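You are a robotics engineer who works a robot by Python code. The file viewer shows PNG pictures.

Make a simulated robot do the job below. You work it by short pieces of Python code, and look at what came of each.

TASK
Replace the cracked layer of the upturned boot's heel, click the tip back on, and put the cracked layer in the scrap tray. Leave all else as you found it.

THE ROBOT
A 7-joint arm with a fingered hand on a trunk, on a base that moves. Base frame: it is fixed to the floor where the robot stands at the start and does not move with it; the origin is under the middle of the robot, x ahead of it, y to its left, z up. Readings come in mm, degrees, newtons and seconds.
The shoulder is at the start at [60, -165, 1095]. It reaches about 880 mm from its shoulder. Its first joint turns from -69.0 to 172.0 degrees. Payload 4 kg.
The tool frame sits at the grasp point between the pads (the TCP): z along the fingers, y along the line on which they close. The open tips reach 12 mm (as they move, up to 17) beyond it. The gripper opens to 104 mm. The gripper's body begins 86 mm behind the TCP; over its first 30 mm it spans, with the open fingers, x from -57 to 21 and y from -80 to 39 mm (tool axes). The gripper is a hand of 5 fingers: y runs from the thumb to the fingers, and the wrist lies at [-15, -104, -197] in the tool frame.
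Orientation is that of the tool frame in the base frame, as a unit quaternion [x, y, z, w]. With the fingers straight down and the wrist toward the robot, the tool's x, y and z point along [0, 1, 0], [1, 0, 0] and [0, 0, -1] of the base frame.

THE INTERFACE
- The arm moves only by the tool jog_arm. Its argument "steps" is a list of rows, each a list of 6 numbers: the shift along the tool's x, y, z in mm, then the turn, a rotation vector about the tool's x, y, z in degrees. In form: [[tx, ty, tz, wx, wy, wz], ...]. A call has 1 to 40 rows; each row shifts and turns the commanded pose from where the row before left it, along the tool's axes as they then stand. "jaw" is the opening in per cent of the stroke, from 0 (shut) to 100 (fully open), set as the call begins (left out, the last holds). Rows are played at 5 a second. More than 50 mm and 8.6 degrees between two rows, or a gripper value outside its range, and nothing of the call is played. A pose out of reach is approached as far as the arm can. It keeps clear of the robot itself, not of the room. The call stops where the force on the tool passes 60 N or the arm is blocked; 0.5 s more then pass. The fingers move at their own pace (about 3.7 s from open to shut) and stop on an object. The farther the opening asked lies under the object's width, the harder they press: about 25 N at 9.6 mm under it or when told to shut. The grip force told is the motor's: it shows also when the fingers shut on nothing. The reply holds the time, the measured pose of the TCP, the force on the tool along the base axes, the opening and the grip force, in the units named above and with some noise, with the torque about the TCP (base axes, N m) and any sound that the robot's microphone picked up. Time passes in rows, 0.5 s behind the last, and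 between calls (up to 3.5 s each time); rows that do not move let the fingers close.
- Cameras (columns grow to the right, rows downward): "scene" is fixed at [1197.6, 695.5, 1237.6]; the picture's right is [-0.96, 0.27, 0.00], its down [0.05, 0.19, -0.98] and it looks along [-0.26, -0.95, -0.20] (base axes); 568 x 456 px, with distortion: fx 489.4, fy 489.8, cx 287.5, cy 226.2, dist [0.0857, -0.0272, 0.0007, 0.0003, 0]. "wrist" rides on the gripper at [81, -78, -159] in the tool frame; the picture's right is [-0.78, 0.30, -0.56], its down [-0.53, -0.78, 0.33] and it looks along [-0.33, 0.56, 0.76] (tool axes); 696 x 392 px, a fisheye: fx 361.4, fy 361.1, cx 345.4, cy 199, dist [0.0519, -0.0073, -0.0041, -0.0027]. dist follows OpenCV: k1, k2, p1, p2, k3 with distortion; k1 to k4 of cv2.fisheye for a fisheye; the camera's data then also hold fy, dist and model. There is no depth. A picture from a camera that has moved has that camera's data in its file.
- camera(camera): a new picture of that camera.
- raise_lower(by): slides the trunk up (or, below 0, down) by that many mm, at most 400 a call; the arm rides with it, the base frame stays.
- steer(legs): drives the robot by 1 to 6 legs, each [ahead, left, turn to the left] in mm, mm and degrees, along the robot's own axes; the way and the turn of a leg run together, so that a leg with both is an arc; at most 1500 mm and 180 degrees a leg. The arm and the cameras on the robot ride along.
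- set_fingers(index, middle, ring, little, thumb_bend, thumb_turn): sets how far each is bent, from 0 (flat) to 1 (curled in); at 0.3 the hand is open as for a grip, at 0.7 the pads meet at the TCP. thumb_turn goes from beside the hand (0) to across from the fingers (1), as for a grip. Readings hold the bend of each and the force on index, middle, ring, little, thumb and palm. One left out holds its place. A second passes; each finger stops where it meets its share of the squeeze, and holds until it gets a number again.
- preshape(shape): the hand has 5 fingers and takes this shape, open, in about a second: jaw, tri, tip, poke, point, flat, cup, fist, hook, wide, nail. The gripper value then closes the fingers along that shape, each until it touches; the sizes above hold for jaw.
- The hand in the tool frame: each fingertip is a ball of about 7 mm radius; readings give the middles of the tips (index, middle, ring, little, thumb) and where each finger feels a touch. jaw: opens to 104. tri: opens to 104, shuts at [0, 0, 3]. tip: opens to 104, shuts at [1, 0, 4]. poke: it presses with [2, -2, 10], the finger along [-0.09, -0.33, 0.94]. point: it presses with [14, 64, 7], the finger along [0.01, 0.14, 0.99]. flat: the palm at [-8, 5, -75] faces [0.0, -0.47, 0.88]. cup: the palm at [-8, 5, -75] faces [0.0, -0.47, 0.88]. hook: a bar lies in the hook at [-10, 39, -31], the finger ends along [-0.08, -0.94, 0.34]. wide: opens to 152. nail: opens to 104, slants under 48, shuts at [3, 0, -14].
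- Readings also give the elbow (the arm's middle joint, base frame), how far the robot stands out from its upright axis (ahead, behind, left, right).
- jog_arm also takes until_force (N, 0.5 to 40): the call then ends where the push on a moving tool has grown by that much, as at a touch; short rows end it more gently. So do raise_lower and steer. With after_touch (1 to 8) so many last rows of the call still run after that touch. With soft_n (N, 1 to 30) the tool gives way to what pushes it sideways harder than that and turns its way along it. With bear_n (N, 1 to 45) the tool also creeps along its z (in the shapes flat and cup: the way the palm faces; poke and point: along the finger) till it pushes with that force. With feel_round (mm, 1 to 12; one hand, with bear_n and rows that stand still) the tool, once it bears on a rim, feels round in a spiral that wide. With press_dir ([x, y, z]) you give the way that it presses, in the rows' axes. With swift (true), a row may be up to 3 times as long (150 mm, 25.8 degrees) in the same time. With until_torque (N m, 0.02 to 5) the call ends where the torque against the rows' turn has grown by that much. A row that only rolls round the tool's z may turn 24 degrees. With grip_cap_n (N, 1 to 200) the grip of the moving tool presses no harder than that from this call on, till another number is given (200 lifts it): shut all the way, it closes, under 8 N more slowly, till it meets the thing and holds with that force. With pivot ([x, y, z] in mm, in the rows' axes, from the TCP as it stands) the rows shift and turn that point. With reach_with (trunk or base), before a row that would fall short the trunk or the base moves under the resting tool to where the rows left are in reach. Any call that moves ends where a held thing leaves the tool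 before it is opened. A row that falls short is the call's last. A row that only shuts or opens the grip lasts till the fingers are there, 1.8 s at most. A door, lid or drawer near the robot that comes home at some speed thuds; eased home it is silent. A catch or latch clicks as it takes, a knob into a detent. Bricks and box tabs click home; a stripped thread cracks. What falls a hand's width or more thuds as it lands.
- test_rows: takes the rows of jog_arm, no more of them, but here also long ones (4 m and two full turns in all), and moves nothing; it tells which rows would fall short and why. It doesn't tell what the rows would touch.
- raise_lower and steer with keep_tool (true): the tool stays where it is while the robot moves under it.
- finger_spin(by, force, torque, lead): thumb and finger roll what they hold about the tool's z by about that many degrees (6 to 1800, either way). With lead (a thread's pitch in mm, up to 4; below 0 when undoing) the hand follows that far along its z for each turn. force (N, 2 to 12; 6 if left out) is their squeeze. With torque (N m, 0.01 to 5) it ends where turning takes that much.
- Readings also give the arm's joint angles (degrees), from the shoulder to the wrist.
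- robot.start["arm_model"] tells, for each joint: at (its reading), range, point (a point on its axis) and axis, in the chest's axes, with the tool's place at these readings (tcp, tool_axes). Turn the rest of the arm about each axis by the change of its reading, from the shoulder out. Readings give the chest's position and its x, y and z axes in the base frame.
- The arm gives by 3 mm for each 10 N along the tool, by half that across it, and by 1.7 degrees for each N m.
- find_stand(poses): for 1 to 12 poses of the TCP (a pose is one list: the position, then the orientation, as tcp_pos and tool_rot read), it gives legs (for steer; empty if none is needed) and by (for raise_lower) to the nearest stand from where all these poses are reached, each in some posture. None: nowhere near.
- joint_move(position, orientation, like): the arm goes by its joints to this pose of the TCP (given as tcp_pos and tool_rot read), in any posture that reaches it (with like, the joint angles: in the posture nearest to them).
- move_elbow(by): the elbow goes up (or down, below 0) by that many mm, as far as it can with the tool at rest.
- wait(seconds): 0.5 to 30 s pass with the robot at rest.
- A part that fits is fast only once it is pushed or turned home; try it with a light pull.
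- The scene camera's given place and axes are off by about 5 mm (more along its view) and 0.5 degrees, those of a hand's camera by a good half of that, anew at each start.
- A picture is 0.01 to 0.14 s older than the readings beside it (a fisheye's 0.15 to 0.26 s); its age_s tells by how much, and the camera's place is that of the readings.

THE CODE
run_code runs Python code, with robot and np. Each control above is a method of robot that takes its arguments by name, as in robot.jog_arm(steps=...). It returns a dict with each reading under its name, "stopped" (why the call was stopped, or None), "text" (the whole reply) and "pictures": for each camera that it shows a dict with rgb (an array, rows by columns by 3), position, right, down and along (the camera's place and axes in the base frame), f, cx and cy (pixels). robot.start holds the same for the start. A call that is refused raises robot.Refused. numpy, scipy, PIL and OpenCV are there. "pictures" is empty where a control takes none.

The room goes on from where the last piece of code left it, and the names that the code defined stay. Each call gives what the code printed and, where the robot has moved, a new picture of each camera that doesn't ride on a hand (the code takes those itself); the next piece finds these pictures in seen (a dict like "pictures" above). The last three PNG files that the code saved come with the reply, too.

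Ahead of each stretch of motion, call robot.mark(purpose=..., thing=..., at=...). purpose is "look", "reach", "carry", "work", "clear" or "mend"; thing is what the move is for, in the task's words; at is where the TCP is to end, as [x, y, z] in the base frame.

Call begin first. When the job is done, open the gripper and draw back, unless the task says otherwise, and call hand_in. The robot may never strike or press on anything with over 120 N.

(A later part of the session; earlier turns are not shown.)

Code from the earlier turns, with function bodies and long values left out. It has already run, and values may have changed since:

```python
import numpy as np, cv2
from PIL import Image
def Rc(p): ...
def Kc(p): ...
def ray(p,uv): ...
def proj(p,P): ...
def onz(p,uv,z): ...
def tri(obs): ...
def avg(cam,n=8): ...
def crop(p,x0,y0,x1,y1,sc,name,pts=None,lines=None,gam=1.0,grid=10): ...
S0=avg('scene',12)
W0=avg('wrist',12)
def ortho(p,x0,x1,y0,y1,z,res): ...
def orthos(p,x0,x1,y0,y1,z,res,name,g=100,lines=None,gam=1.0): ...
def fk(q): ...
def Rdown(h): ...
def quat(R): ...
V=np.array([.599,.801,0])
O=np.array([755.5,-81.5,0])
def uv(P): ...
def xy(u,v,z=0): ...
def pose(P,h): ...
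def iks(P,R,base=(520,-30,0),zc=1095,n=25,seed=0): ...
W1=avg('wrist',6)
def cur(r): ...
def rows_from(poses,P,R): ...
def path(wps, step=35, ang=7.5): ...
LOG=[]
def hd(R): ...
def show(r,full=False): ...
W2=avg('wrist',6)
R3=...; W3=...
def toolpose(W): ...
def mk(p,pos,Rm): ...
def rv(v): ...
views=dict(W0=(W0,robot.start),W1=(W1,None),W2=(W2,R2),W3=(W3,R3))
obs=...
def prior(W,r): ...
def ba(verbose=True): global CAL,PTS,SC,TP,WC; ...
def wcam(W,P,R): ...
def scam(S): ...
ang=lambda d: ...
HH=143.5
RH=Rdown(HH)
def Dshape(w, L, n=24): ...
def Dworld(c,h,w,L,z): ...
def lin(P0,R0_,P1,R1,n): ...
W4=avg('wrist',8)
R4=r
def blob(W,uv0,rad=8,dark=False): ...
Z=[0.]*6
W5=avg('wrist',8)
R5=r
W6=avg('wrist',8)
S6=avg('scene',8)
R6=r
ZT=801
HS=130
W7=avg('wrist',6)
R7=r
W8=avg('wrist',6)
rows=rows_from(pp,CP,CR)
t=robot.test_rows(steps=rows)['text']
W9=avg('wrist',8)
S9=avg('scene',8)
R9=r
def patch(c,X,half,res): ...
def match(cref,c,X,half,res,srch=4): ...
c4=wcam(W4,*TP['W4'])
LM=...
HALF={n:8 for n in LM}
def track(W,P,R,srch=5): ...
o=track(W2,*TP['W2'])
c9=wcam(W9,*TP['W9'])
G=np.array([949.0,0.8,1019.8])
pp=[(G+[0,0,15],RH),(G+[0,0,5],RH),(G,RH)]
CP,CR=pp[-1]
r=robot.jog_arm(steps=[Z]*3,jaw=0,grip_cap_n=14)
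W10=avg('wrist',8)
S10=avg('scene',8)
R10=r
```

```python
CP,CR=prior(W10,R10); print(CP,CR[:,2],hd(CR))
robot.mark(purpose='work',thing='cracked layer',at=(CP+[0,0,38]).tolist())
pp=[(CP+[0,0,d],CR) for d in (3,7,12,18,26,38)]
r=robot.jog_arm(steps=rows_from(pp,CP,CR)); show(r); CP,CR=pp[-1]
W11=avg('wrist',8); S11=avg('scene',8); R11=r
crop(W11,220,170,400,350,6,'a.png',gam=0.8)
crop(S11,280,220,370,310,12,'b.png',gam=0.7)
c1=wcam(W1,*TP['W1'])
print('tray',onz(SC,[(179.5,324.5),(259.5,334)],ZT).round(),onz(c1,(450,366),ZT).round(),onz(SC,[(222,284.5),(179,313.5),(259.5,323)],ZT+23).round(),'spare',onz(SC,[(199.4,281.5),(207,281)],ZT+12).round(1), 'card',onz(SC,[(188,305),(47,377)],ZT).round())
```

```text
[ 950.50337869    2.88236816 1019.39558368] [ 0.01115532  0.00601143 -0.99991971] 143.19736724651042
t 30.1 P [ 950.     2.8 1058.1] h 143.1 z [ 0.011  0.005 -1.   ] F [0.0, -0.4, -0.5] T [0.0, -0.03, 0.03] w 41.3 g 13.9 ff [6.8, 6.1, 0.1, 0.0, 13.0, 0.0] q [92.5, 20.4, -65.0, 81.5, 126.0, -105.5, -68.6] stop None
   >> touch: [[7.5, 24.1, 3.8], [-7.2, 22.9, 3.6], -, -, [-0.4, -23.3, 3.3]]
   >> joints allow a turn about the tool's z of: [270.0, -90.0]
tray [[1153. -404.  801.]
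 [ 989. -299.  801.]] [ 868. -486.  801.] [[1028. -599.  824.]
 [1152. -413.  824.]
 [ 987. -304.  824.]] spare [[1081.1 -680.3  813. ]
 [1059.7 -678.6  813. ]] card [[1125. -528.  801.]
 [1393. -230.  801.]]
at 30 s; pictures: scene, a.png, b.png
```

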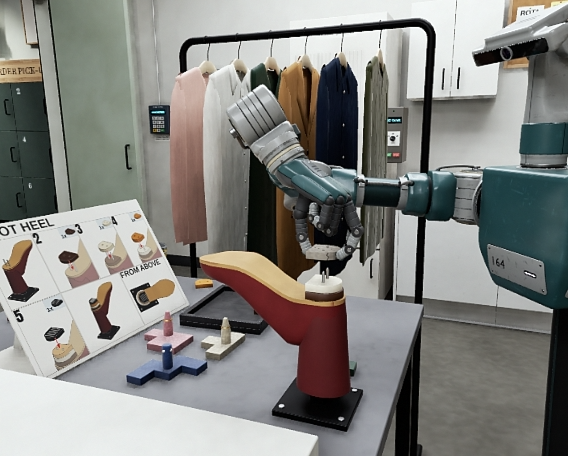

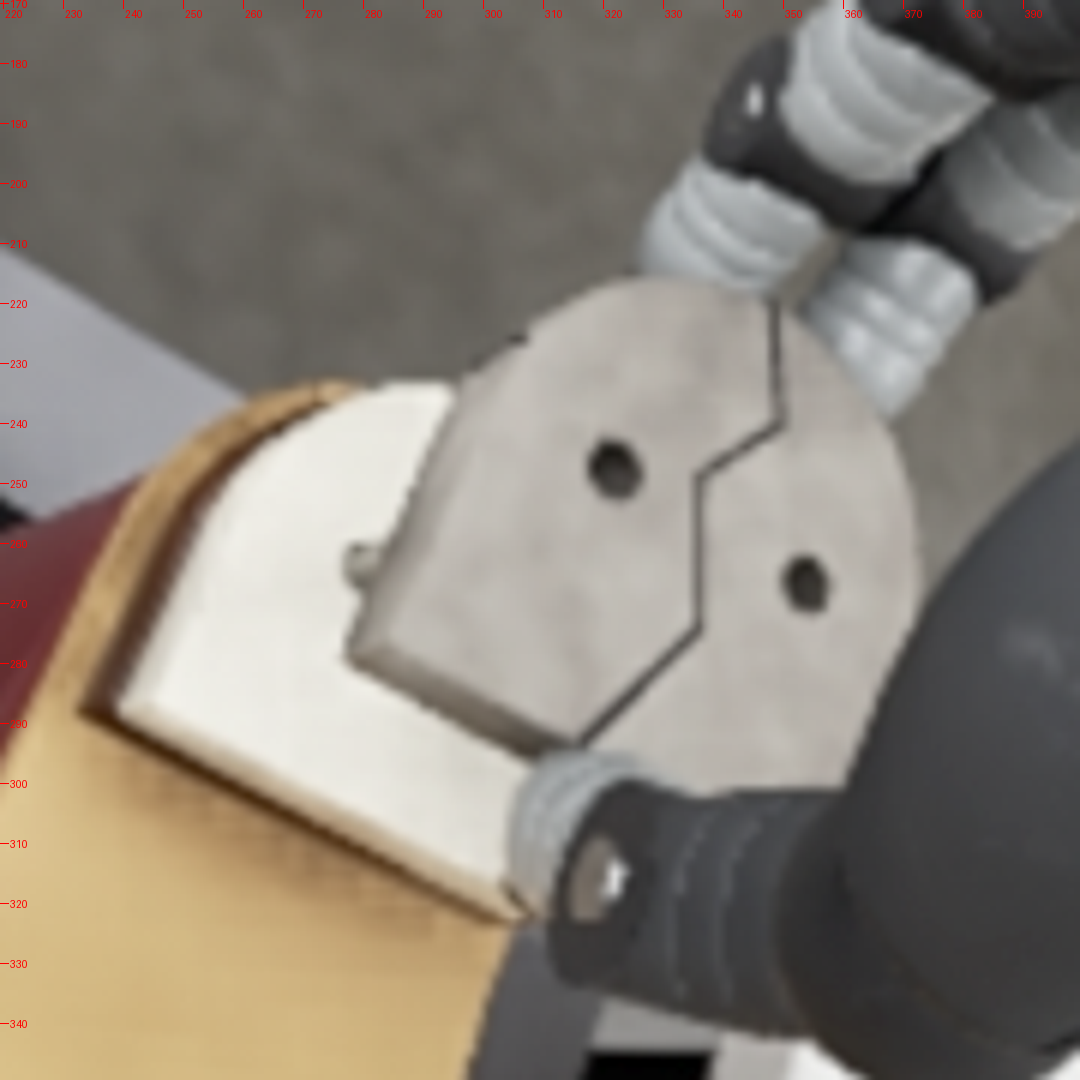

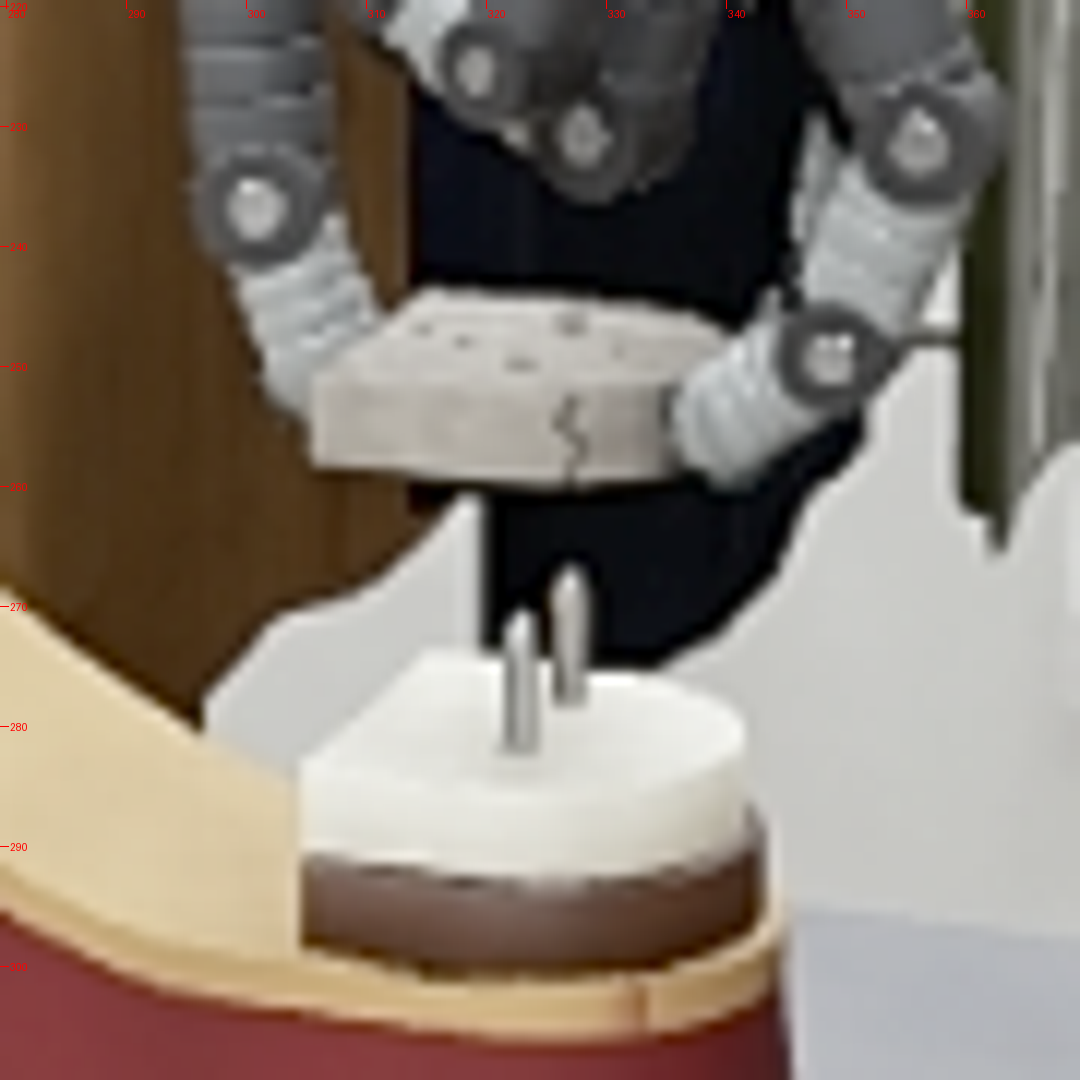

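```python
robot.mark(purpose='carry',thing='cracked layer',at=[1015,-475,816])
pp=path([[*CP,hd(CR)],[955,-150,1055,95],[1005,-440,940,3],[1015,-475,885,-12]],step=44,ang=8.2)
rows=rows_from(pp,CP,CR)
pp2=pp+[(np.array([1015,-475,814.]),Rdown(-12))]+path([[1015,-475,814,-12],[1020,-500,885,-25],[1062,-670,875,-78],[1070,-680,811,-83]])
t=robot.test_rows(steps=rows_from(pp2,CP,CR))['text']; print(len(pp),len(pp2),t)
t=robot.test_rows(steps=rows)['text']; assert t.startswith('every row'),t
r=robot.jog_arm(steps=rows); show(r); CP,CR=pp[-1]
W12=avg('wrist',6); R12=r
crop(W12,0,0,696,392,2,'w.png',grid=50)
orthos(wcam(W12,*prior(W12,r)),780,1280,-780,-230,806,0.6,'a.png',g=50)
```

```text
19 32 every row is in reach
fingertips at the last pose, as now bent (base frame): [[1083.0, -708.0, 809.0], [1065.0, -709.0, 810.0], [1045.0, -680.0, 879.0], [1033.0, -680.0, 883.0], [1067.0, -653.0, 810.0]]
t 34.8 P [1014.5 -475.7  886. ] h -11.5 z [-0.001 -0.006 -1.   ] F [-0.6, 0.5, -0.2] T [-0.02, 0.02, 0.0] w 40.7 g 14.3 ff [7.5, 6.2, 0.1, 0.0, 13.2, 0.1] q [70.3, 86.4, -71.2, 101.5, 69.6, -56.9, 31.9] stop None
   >> touch: [[6.6, 23.9, 4.0], [-7.0, 22.2, 3.3], -, -, [0.6, -25.0, 3.3]]
   >> joints allow a turn about the tool's z of: [160.0, -170.0]
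at 35 s; pictures: scene, w.png, a.png
```

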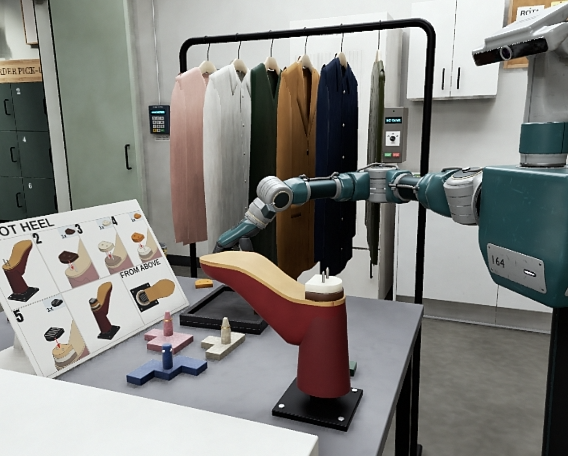

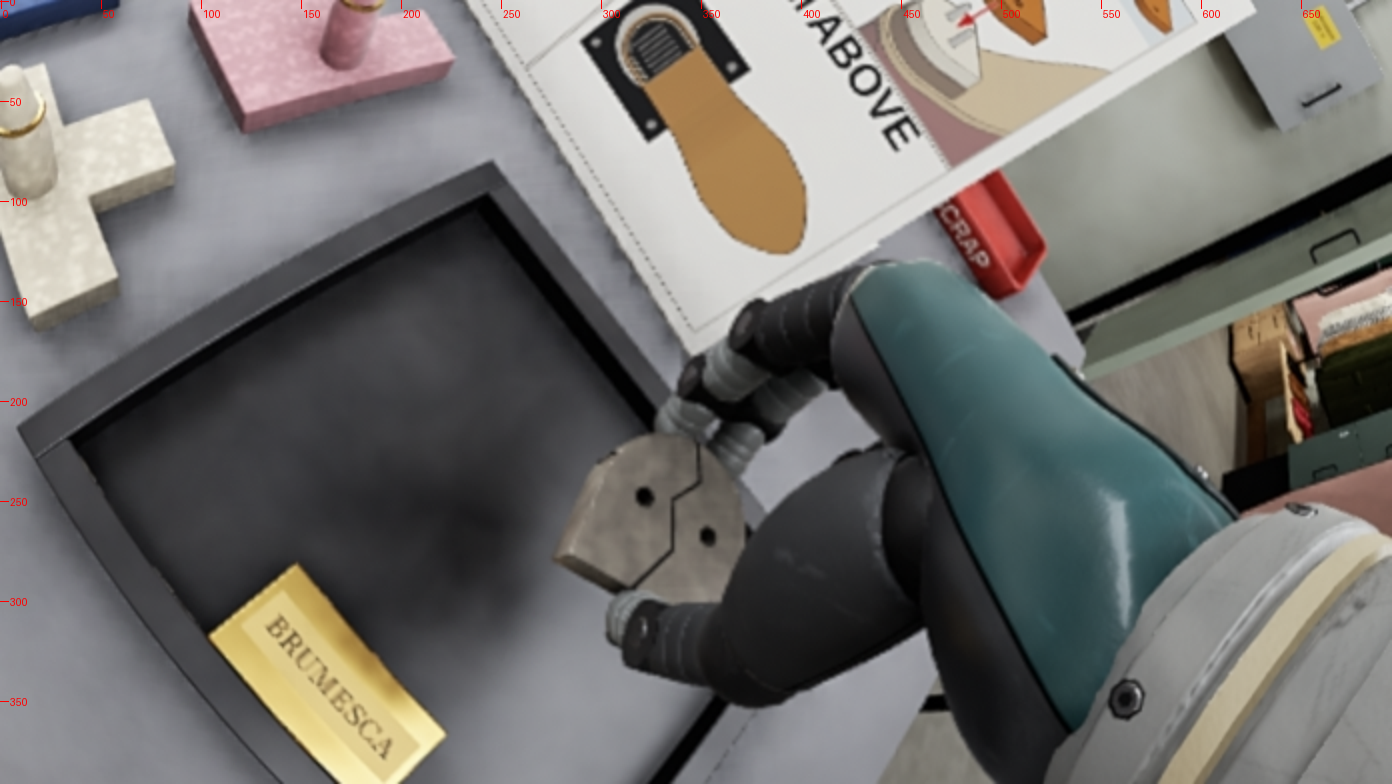

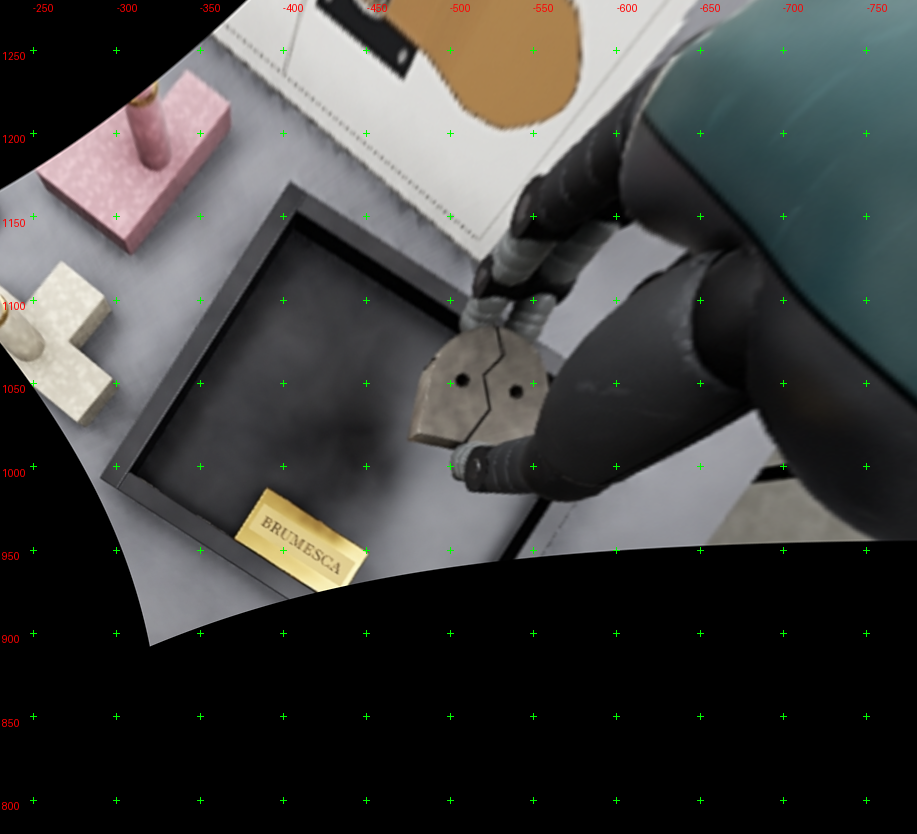

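```python
crop(W12,410,60,570,200,8,'a.png')
crop(W0,490,125,570,205,14,'b.png')
crop(W4,50,0,230,220,5,'c.png',gam=.6)
```

```text
at 35 s; pictures: a.png, b.png, c.png
```

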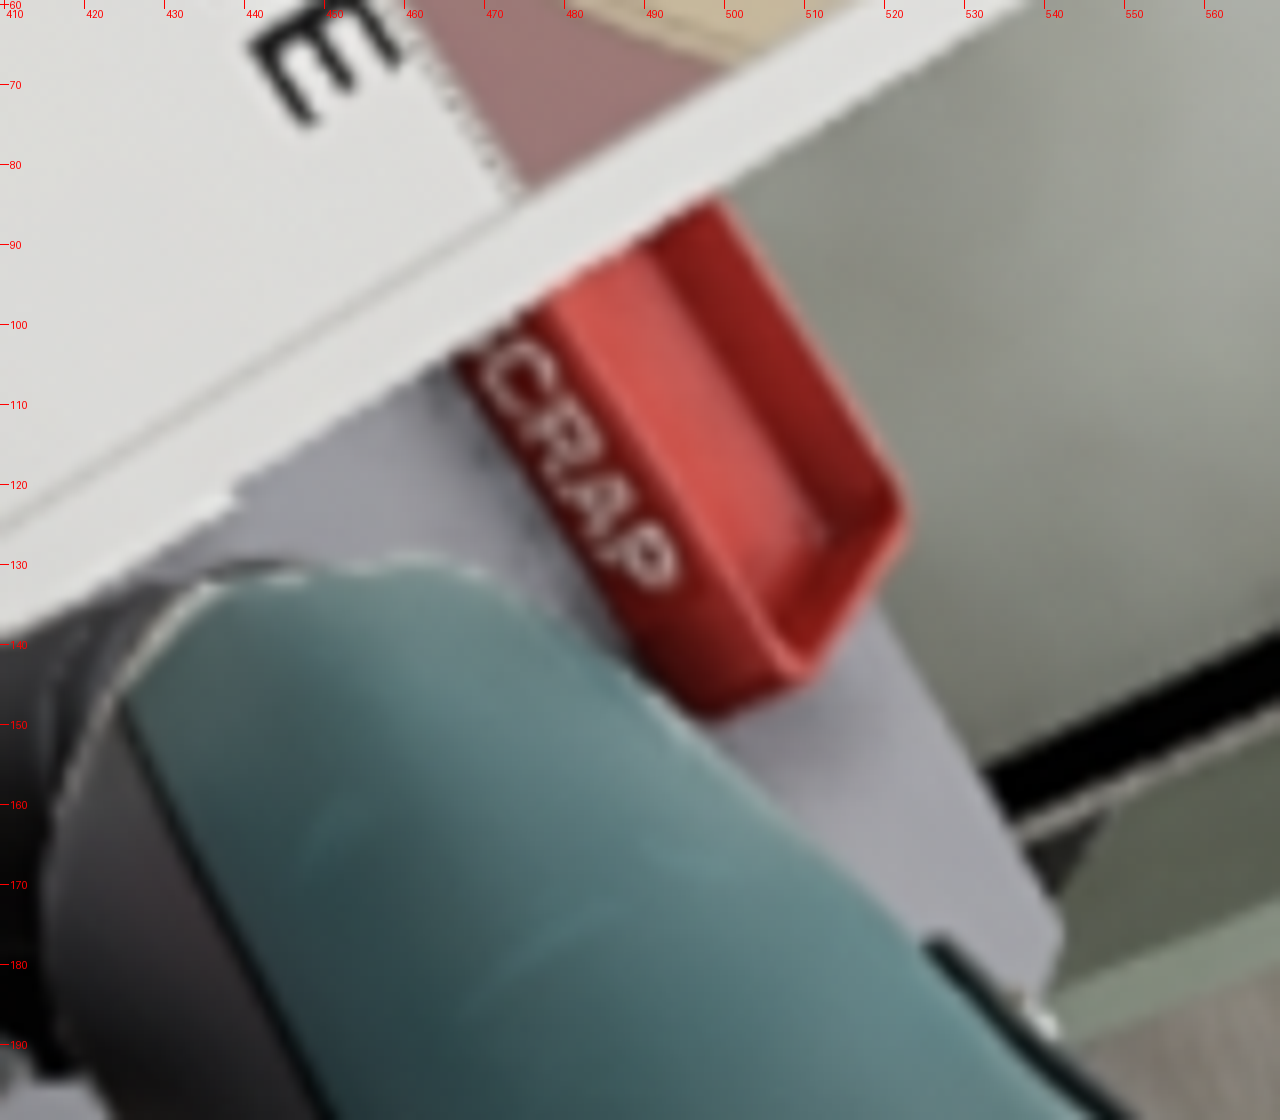

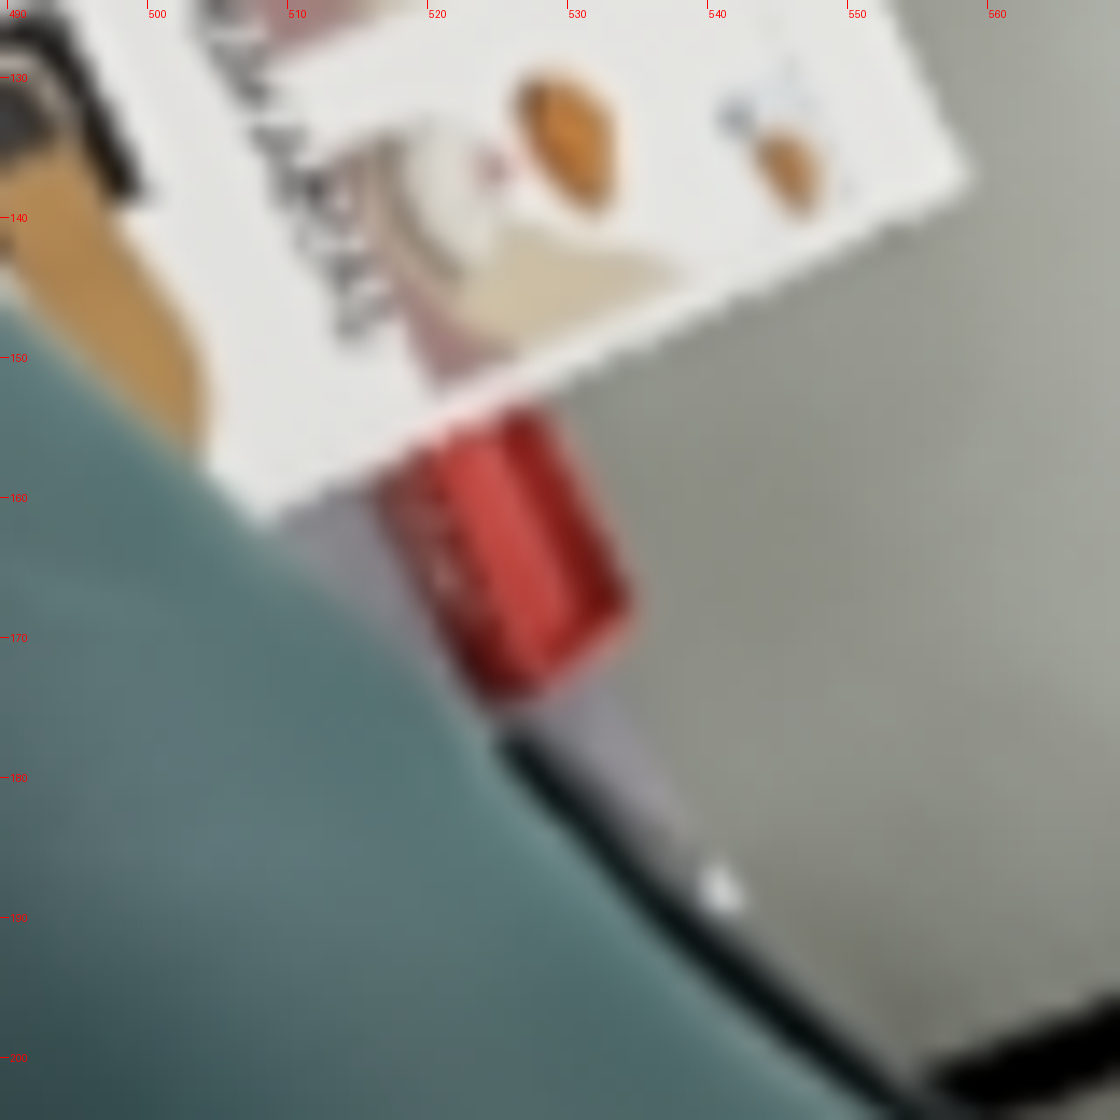

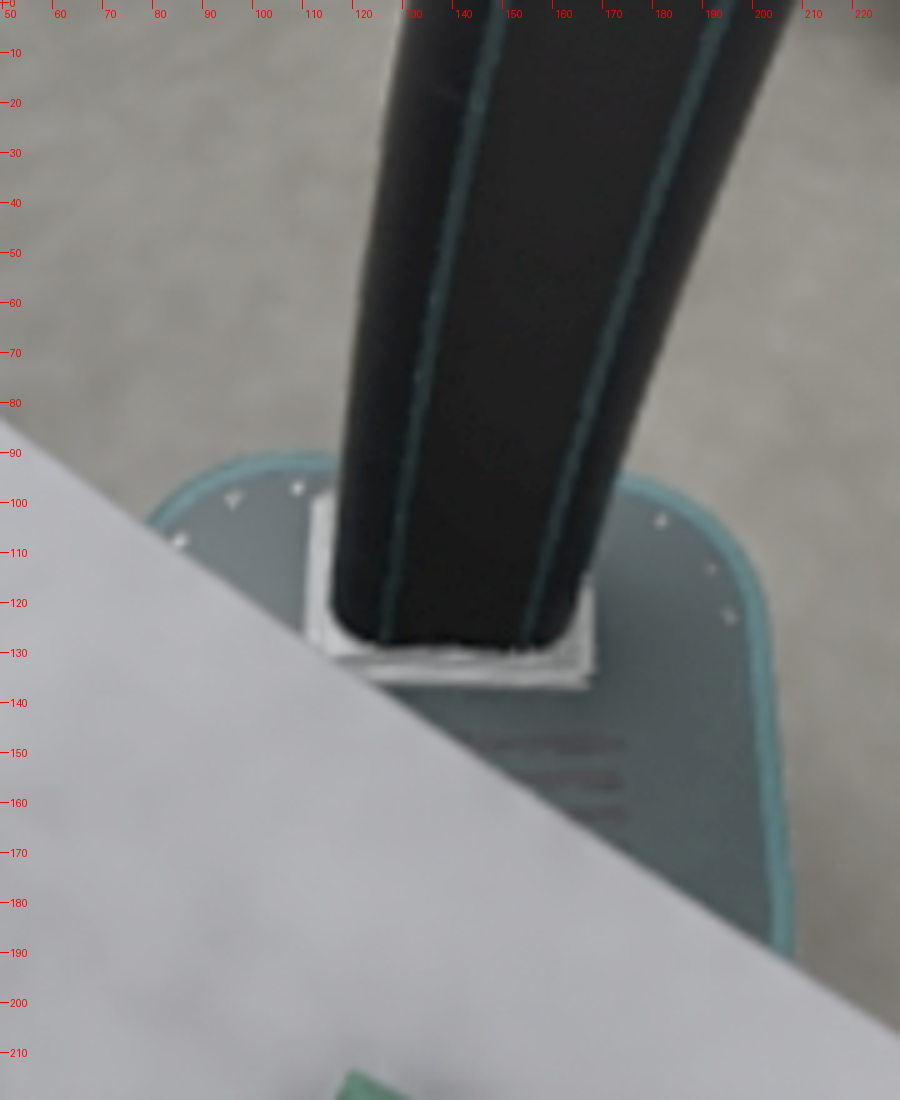

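```python
c12=wcam(W12,*prior(W12,R12)); c0=wcam(W0,*TP['W0']); c4=wcam(W4,*TP['W4']); c3=wcam(W3,*TP['W3']); c2=wcam(W2,*TP['W2'])
LM={n:onz(c4,obs[n]['W4'],LM[n][2]) for n in LM}
print('bottom',onz(c12,[(499,150),(466,105),(488,141)],ZT).round())
for z in (825,830,835,840): print(z,onz(c12,[(509,146),(524,124),(478,98),(499,84)],z).round().tolist(), onz(c0,[(527.5,175),(535.5,168)],z).round().tolist())
print('text',onz(c12,[(492,131),(478,113),(467,99)],ZT+15).round())
print('table far corner',onz(c12,[(543,177),(519,134)],ZT).round())
print('card',onz(c12,[(345,178),(245,20)],ZT+2).round(),tri([(SC,(135.5,198.7)),(c0,(559,137.5))]),'stand',onz(c12,(439,123),ZT+3).round())
# own body
print('estop',tri([(c3,(172.5,196)),(c2,(85.3,236))]))
for z in (190,230,270): print(z,onz(c4,[(110,136),(168,137),(112,98),(168,110),(116,129),(165,130),(207,185),(140,91)],z).round().tolist())
print('chest',[onz(SC,u,1095).round() for u in [(483,169)]])
def ony(p,u,y): d=ray(p,u); return p['position']+d*(y-p['position'][1])/d[1]
def onx(p,u,x): d=ray(p,u); return p['position']+d*(x-p['position'][0])/d[0]
print([ony(SC,u,-24-95).round() for u in [(483,169),(479,245),(492,282)]],[ony(SC,u,-24-70).round() for u in [(551,330),(544,450)]])
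print('legs',onz(c0,[(246,186),(303.5,304)],0).round(),onz(c1,[(188,278),(191,253)],0).round())
print('edge',onz(c4,[(0,45),(150,153),(267,231)],ZT).round(), onz(SC,(423,304),ZT).round())
S12=avg('scene',4); crop(S12,380,0,568,456,3,'a.png',gam=.6,grid=50)
crop(S12,190,160,330,300,8,'b.png',gam=.6)
```

```text
bottom [[1307. -786.  801.]
 [1349. -708.  801.]
 [1308. -757.  801.]]
825 [[1298.0, -777.0, 825.0], [1385.0, -844.0, 825.0], [1347.0, -707.0, 825.0], [1435.0, -778.0, 825.0]] [[1286.0, -770.0, 825.0], [1389.0, -847.0, 825.0]]
830 [[1290.0, -768.0, 830.0], [1376.0, -833.0, 830.0], [1338.0, -699.0, 830.0], [1424.0, -769.0, 830.0]] [[1277.0, -762.0, 830.0], [1380.0, -838.0, 830.0]]
835 [[1282.0, -759.0, 835.0], [1366.0, -823.0, 835.0], [1329.0, -692.0, 835.0], [1413.0, -760.0, 835.0]] [[1268.0, -754.0, 835.0], [1370.0, -829.0, 835.0]]
840 [[1274.0, -750.0, 840.0], [1356.0, -812.0, 840.0], [1320.0, -685.0, 840.0], [1402.0, -751.0, 840.0]] [[1259.0, -745.0, 840.0], [1360.0, -820.0, 840.0]]
text [[1314. -748.  816.]
 [1328. -716.  816.]
 [1340. -691.  816.]]
table far corner [[1331. -938.  801.]
 [1389. -865.  801.]]
card [[1125. -519.  803.]
 [1245. -378.  803.]] (array([1237.16173124, -614.03126831, 1066.96721427]), [array([0., 0.]), array([-0.,  0.])]) stand [1268. -643.  804.]
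estop (array([630.69628156,  83.7760864 , 286.44969517]), [array([-0.4, -0.1]), array([ 0.3, -0.2])])
190 [[428.0, -108.0, 190.0], [427.0, 68.0, 190.0], [297.0, -107.0, 190.0], [331.0, 70.0, 190.0], [404.0, -90.0, 190.0], [403.0, 59.0, 190.0], [584.0, 177.0, 190.0], [266.0, -20.0, 190.0]]
230 [[449.0, -108.0, 230.0], [448.0, 61.0, 230.0], [324.0, -107.0, 230.0], [356.0, 63.0, 230.0], [427.0, -91.0, 230.0], [425.0, 53.0, 230.0], [599.0, 166.0, 230.0], [294.0, -24.0, 230.0]]
270 [[471.0, -108.0, 270.0], [470.0, 54.0, 270.0], [350.0, -107.0, 270.0], [381.0, 56.0, 270.0], [449.0, -92.0, 270.0], [448.0, 46.0, 270.0], [614.0, 155.0, 270.0], [321.0, -27.0, 270.0]]
chest [array([  70., -810., 1095.])]
[array([ 590., -119., 1161.]), array([ 586., -119., 1013.]), array([ 551., -119.,  935.])] [array([426., -94., 831.]), array([420., -94., 562.])]
legs [[ 955.  125.    0.]
 [ 602. -353.    0.]] [[ 956.  130.    0.]
 [1052.  167.    0.]]
edge [[ 628. -266.  801.]
 [ 777.  -61.  801.]
 [ 877.   70.  801.]] [ 550. -367.  801.]
at 35 s; pictures: a.png, b.png
```

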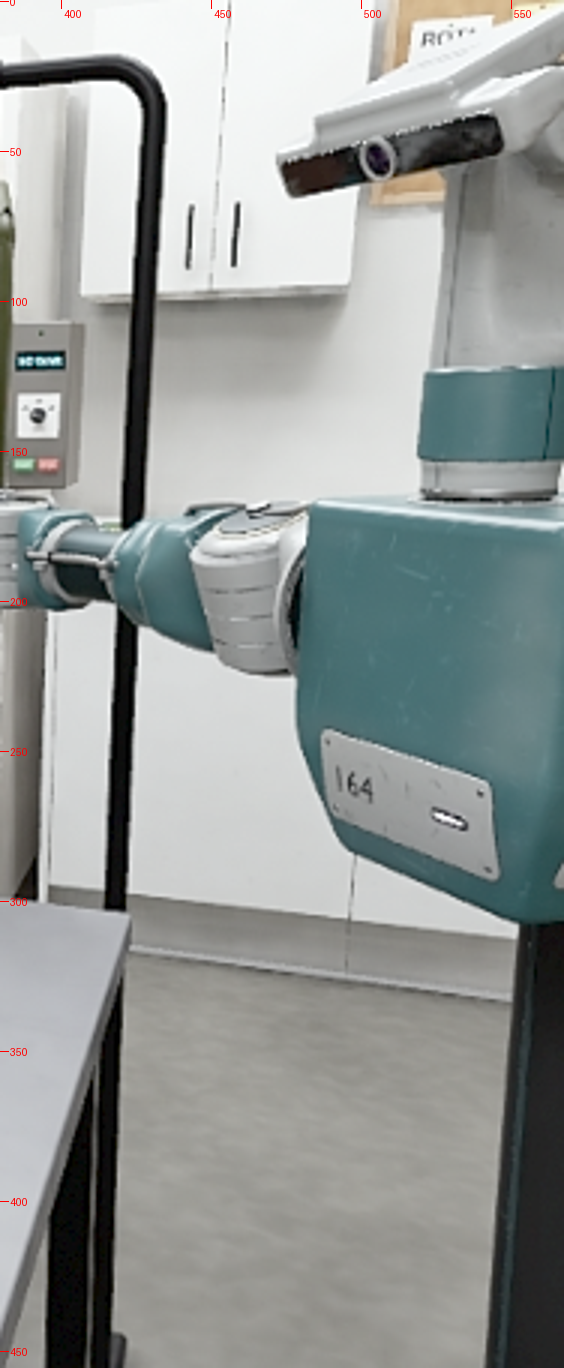

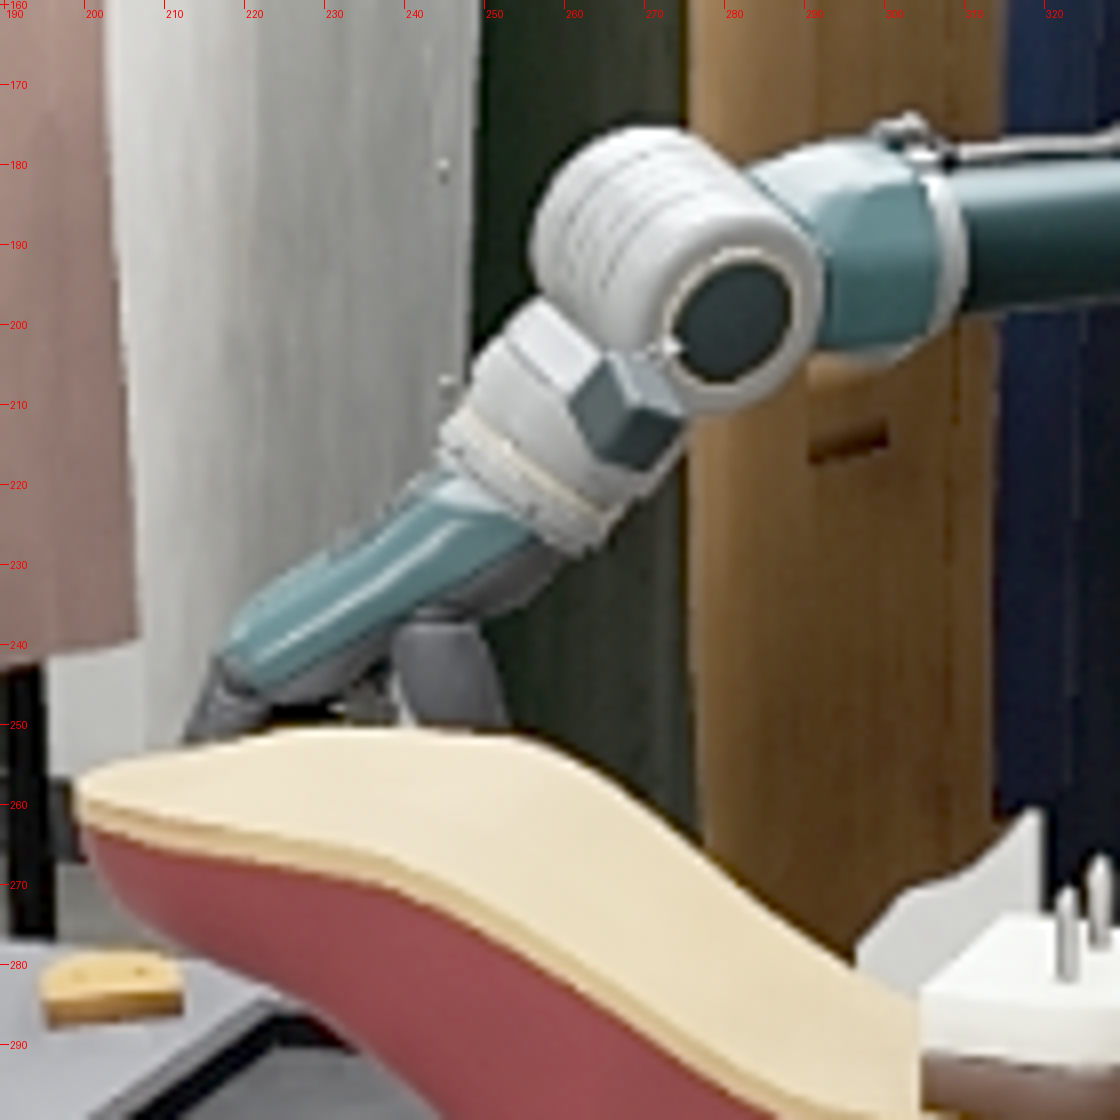

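```python
ims=[]
for S in (S0,S6,S9,S11,S12):
    crop(S,330,10,420,300,4,'t.png',gam=.7,grid=20); ims.append(np.array(Image.open('t.png')))
Image.fromarray(np.hstack(ims)).save('a.png')
for r_ in LOG: print(r_['time_s'],r_['elbow'],uv(r_['elbow']))
print('foot',[uv(onz(c0,u,40)) for u in [(349,375),(372,356),(357,391)]])
for u in [(432,28),(418,300),(183,42),(381,25),(380,55),(343,55),(357,263),(391,150),(369,250),(384,150)]:
    d=ray(SC,u); o=SC['position']
    print(u,[ (uv(o+d*t_).tolist(),round((o+d*t_)[2])) for t_ in [((vv-(o-O)@V)/(d@V)) for vv in (-500,-690,-880)]])
crop(W0,540,160,696,300,6,'b.png')
```

```text
4.4 [710.3, -113.3, 1386.5] [-17. -53.]
8.1 [864.6, -323.4, 1158.0] [ 232. -128.]
9.7 [879.8, -282.9, 1118.0] [220. -87.]
10.7 [880.1, -297.7, 1110.6] [229. -99.]
12.4 [877.5, -295.4, 1107.4] [226. -98.]
14.4 [873.8, -291.8, 1122.6] [221. -98.]
17.5 [637.2, -518.0, 1057.5] [ 167. -420.]
19.7 [637.8, -515.5, 1052.6] [ 166. -418.]
22.4 [635.9, -516.1, 1060.5] [ 165. -420.]
25.1 [876.1, -288.8, 1111.5] [221. -94.]
26.2 [876.2, -296.4, 1099.4] [ 225. -100.]
28.0 [876.2, -296.4, 1099.4] [ 225. -100.]
30.1 [879.5, -289.3, 1120.1] [224. -92.]
34.8 [594.0, -524.7, 1086.4] [ 136. -452.]
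foot [array([  55., -699.]), array([ 215., -698.]), array([  52., -788.])]
(432, 28) [([35.0, -500.0], 1485), ([54.0, -690.0], 1519), ([74.0, -880.0], 1553)]
(418, 300) [([34.0, -500.0], 759), ([54.0, -690.0], 693), ([73.0, -880.0], 627)]
(183, 42) [([773.0, -500.0], 1501), ([894.0, -690.0], 1537), ([1015.0, -880.0], 1574)]
(381, 25) [([164.0, -500.0], 1503), ([201.0, -690.0], 1540), ([239.0, -880.0], 1576)]
(380, 55) [([164.0, -500.0], 1429), ([201.0, -690.0], 1456), ([238.0, -880.0], 1482)]
(343, 55) [([265.0, -500.0], 1436), ([316.0, -690.0], 1463), ([368.0, -880.0], 1490)]
(357, 263) [([212.0, -500.0], 850), ([256.0, -690.0], 797), ([300.0, -880.0], 744)]
(391, 150) [([124.0, -500.0], 1180), ([156.0, -690.0], 1173), ([188.0, -880.0], 1165)]
(369, 250) [([177.0, -500.0], 893), ([216.0, -690.0], 845), ([256.0, -880.0], 798)]
(384, 150) [([143.0, -500.0], 1180), ([178.0, -690.0], 1173), ([212.0, -880.0], 1165)]
at 35 s; pictures: t.png, a.png, b.png
```

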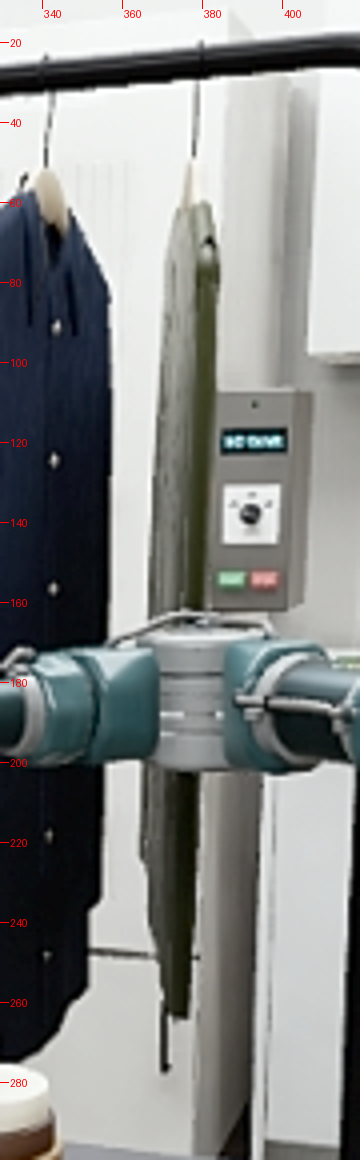

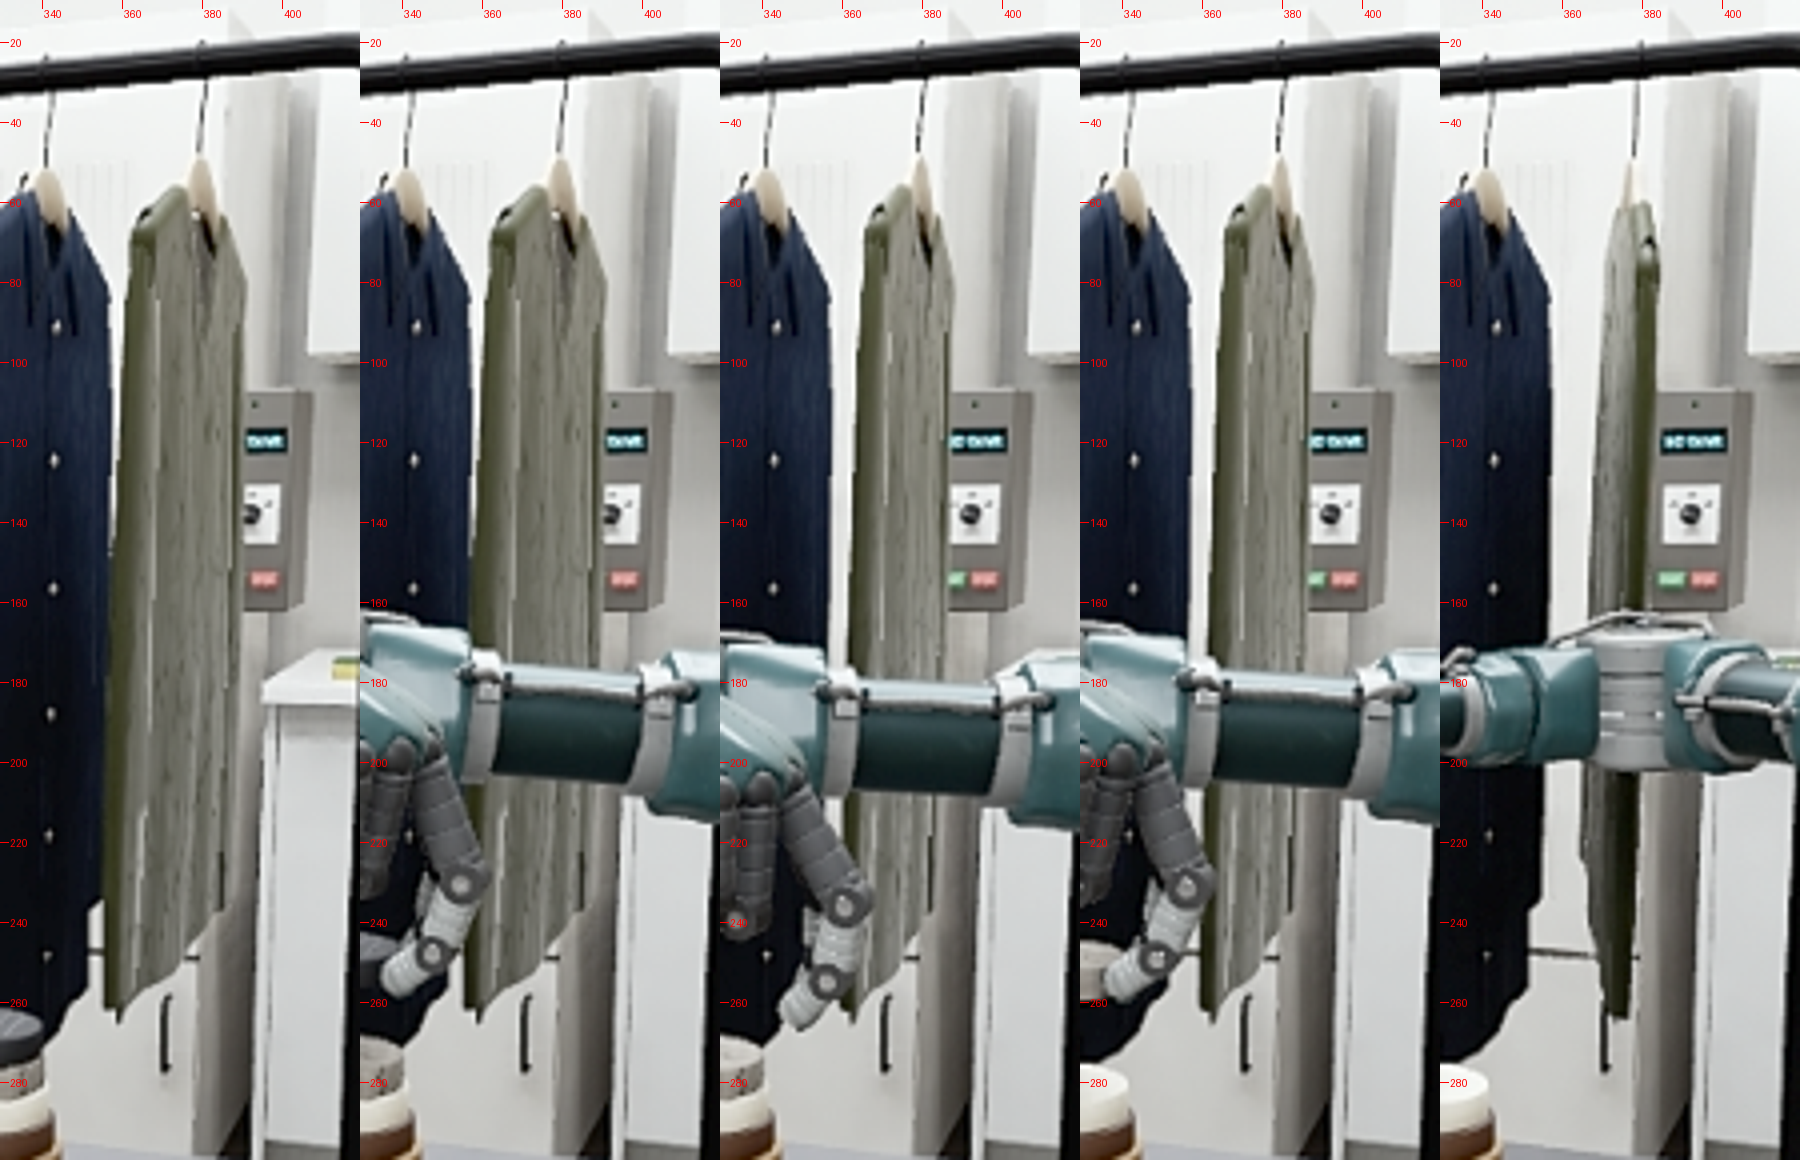

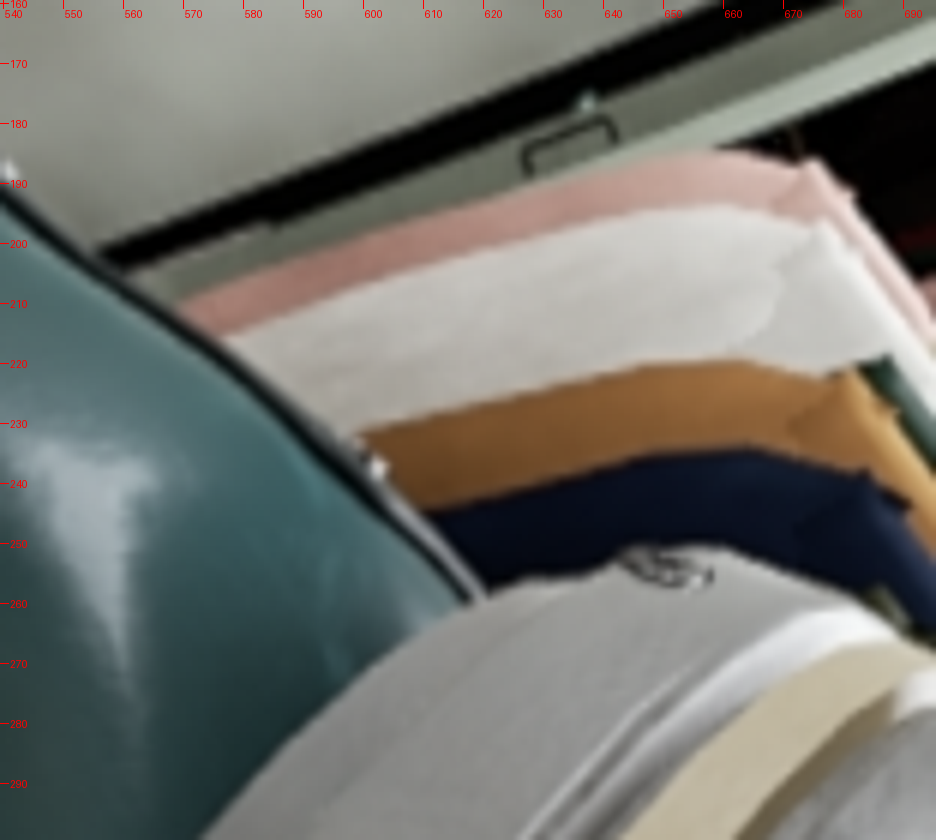

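```python
crop(S0,0,290,80,400,10,'a.png',gam=2.0)
def onv(p,u,vv):
    d=ray(p,u); o=p['position']; X=o+d*((vv-(o-O)@V)/(d@V)); return np.r_[uv(X),round(X[2])]
def uvz(X): return np.r_[uv(X),round(X[2])]
for n,a,b in (('pink',(175.5,77),(675.5,186)),('white',(208.5,75),(677,197)),('brown',(281,72),(681,221)),('blue',(322,68),(684,238))):
    X,e=tri([(SC,a),(c0,b)]); print(n,uvz(X),e)
for n,a,b in (('pink',(170.5,125),(650,185)),('white',(203.5,125),(650,194)),('brown',(276.5,125),(655,219)),('blue',(316,125),(658,234))):
    X,e=tri([(SC,a),(c0,b)]); print('sleeve',n,uvz(X),e)
print([uvz(onz(SC,u,ZT+4)) for u in [(14,348),(24,353),(0,352),(45,377)]])
print('legs',uv([956,128]),uv([602,-353]),'edge',uv([628,-266]),uv([877,70]),uv([550,-367]))
orthos(c0,300,1300,-700,400,0,1.1,'b.png',gam=.55)
crop(W1,120,150,400,392,4,'c.png',gam=.5,grid=20)
```

```text
pink [ 805. -498. 1400.] [array([ 0., -0.]), array([-0.,  0.])]
white [ 690. -503. 1400.] [array([0.2, 0.9]), array([ 0.6, -0.4])]
brown [ 449. -500. 1399.] [array([0.1, 0.6]), array([ 0.5, -0.3])]
blue [ 325. -501. 1402.] [array([0.2, 1.3]), array([ 1. , -0.6])]
sleeve pink [ 816. -464. 1278.] [array([-1.8, -8.3]), array([-5.6,  3.1])]
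sleeve white [ 697. -464. 1278.] [array([-1.8, -8.6]), array([-6.1,  3.3])]
sleeve brown [ 461. -476. 1285.] [array([ -2. , -11.9]), array([-9.8,  4.7])]
sleeve blue [ 341. -478. 1289.] [array([ -2.1, -14.2]), array([-12.6,   5.7])]
[array([753., 199., 805.]), array([714., 210., 805.]), array([763., 221., 805.]), array([597., 270., 805.])]
legs [ 35. 288.] [  40. -309.] edge [   8. -224.] [  7. 194.] [   6. -352.]
at 35 s; pictures: a.png, b.png, c.png
```

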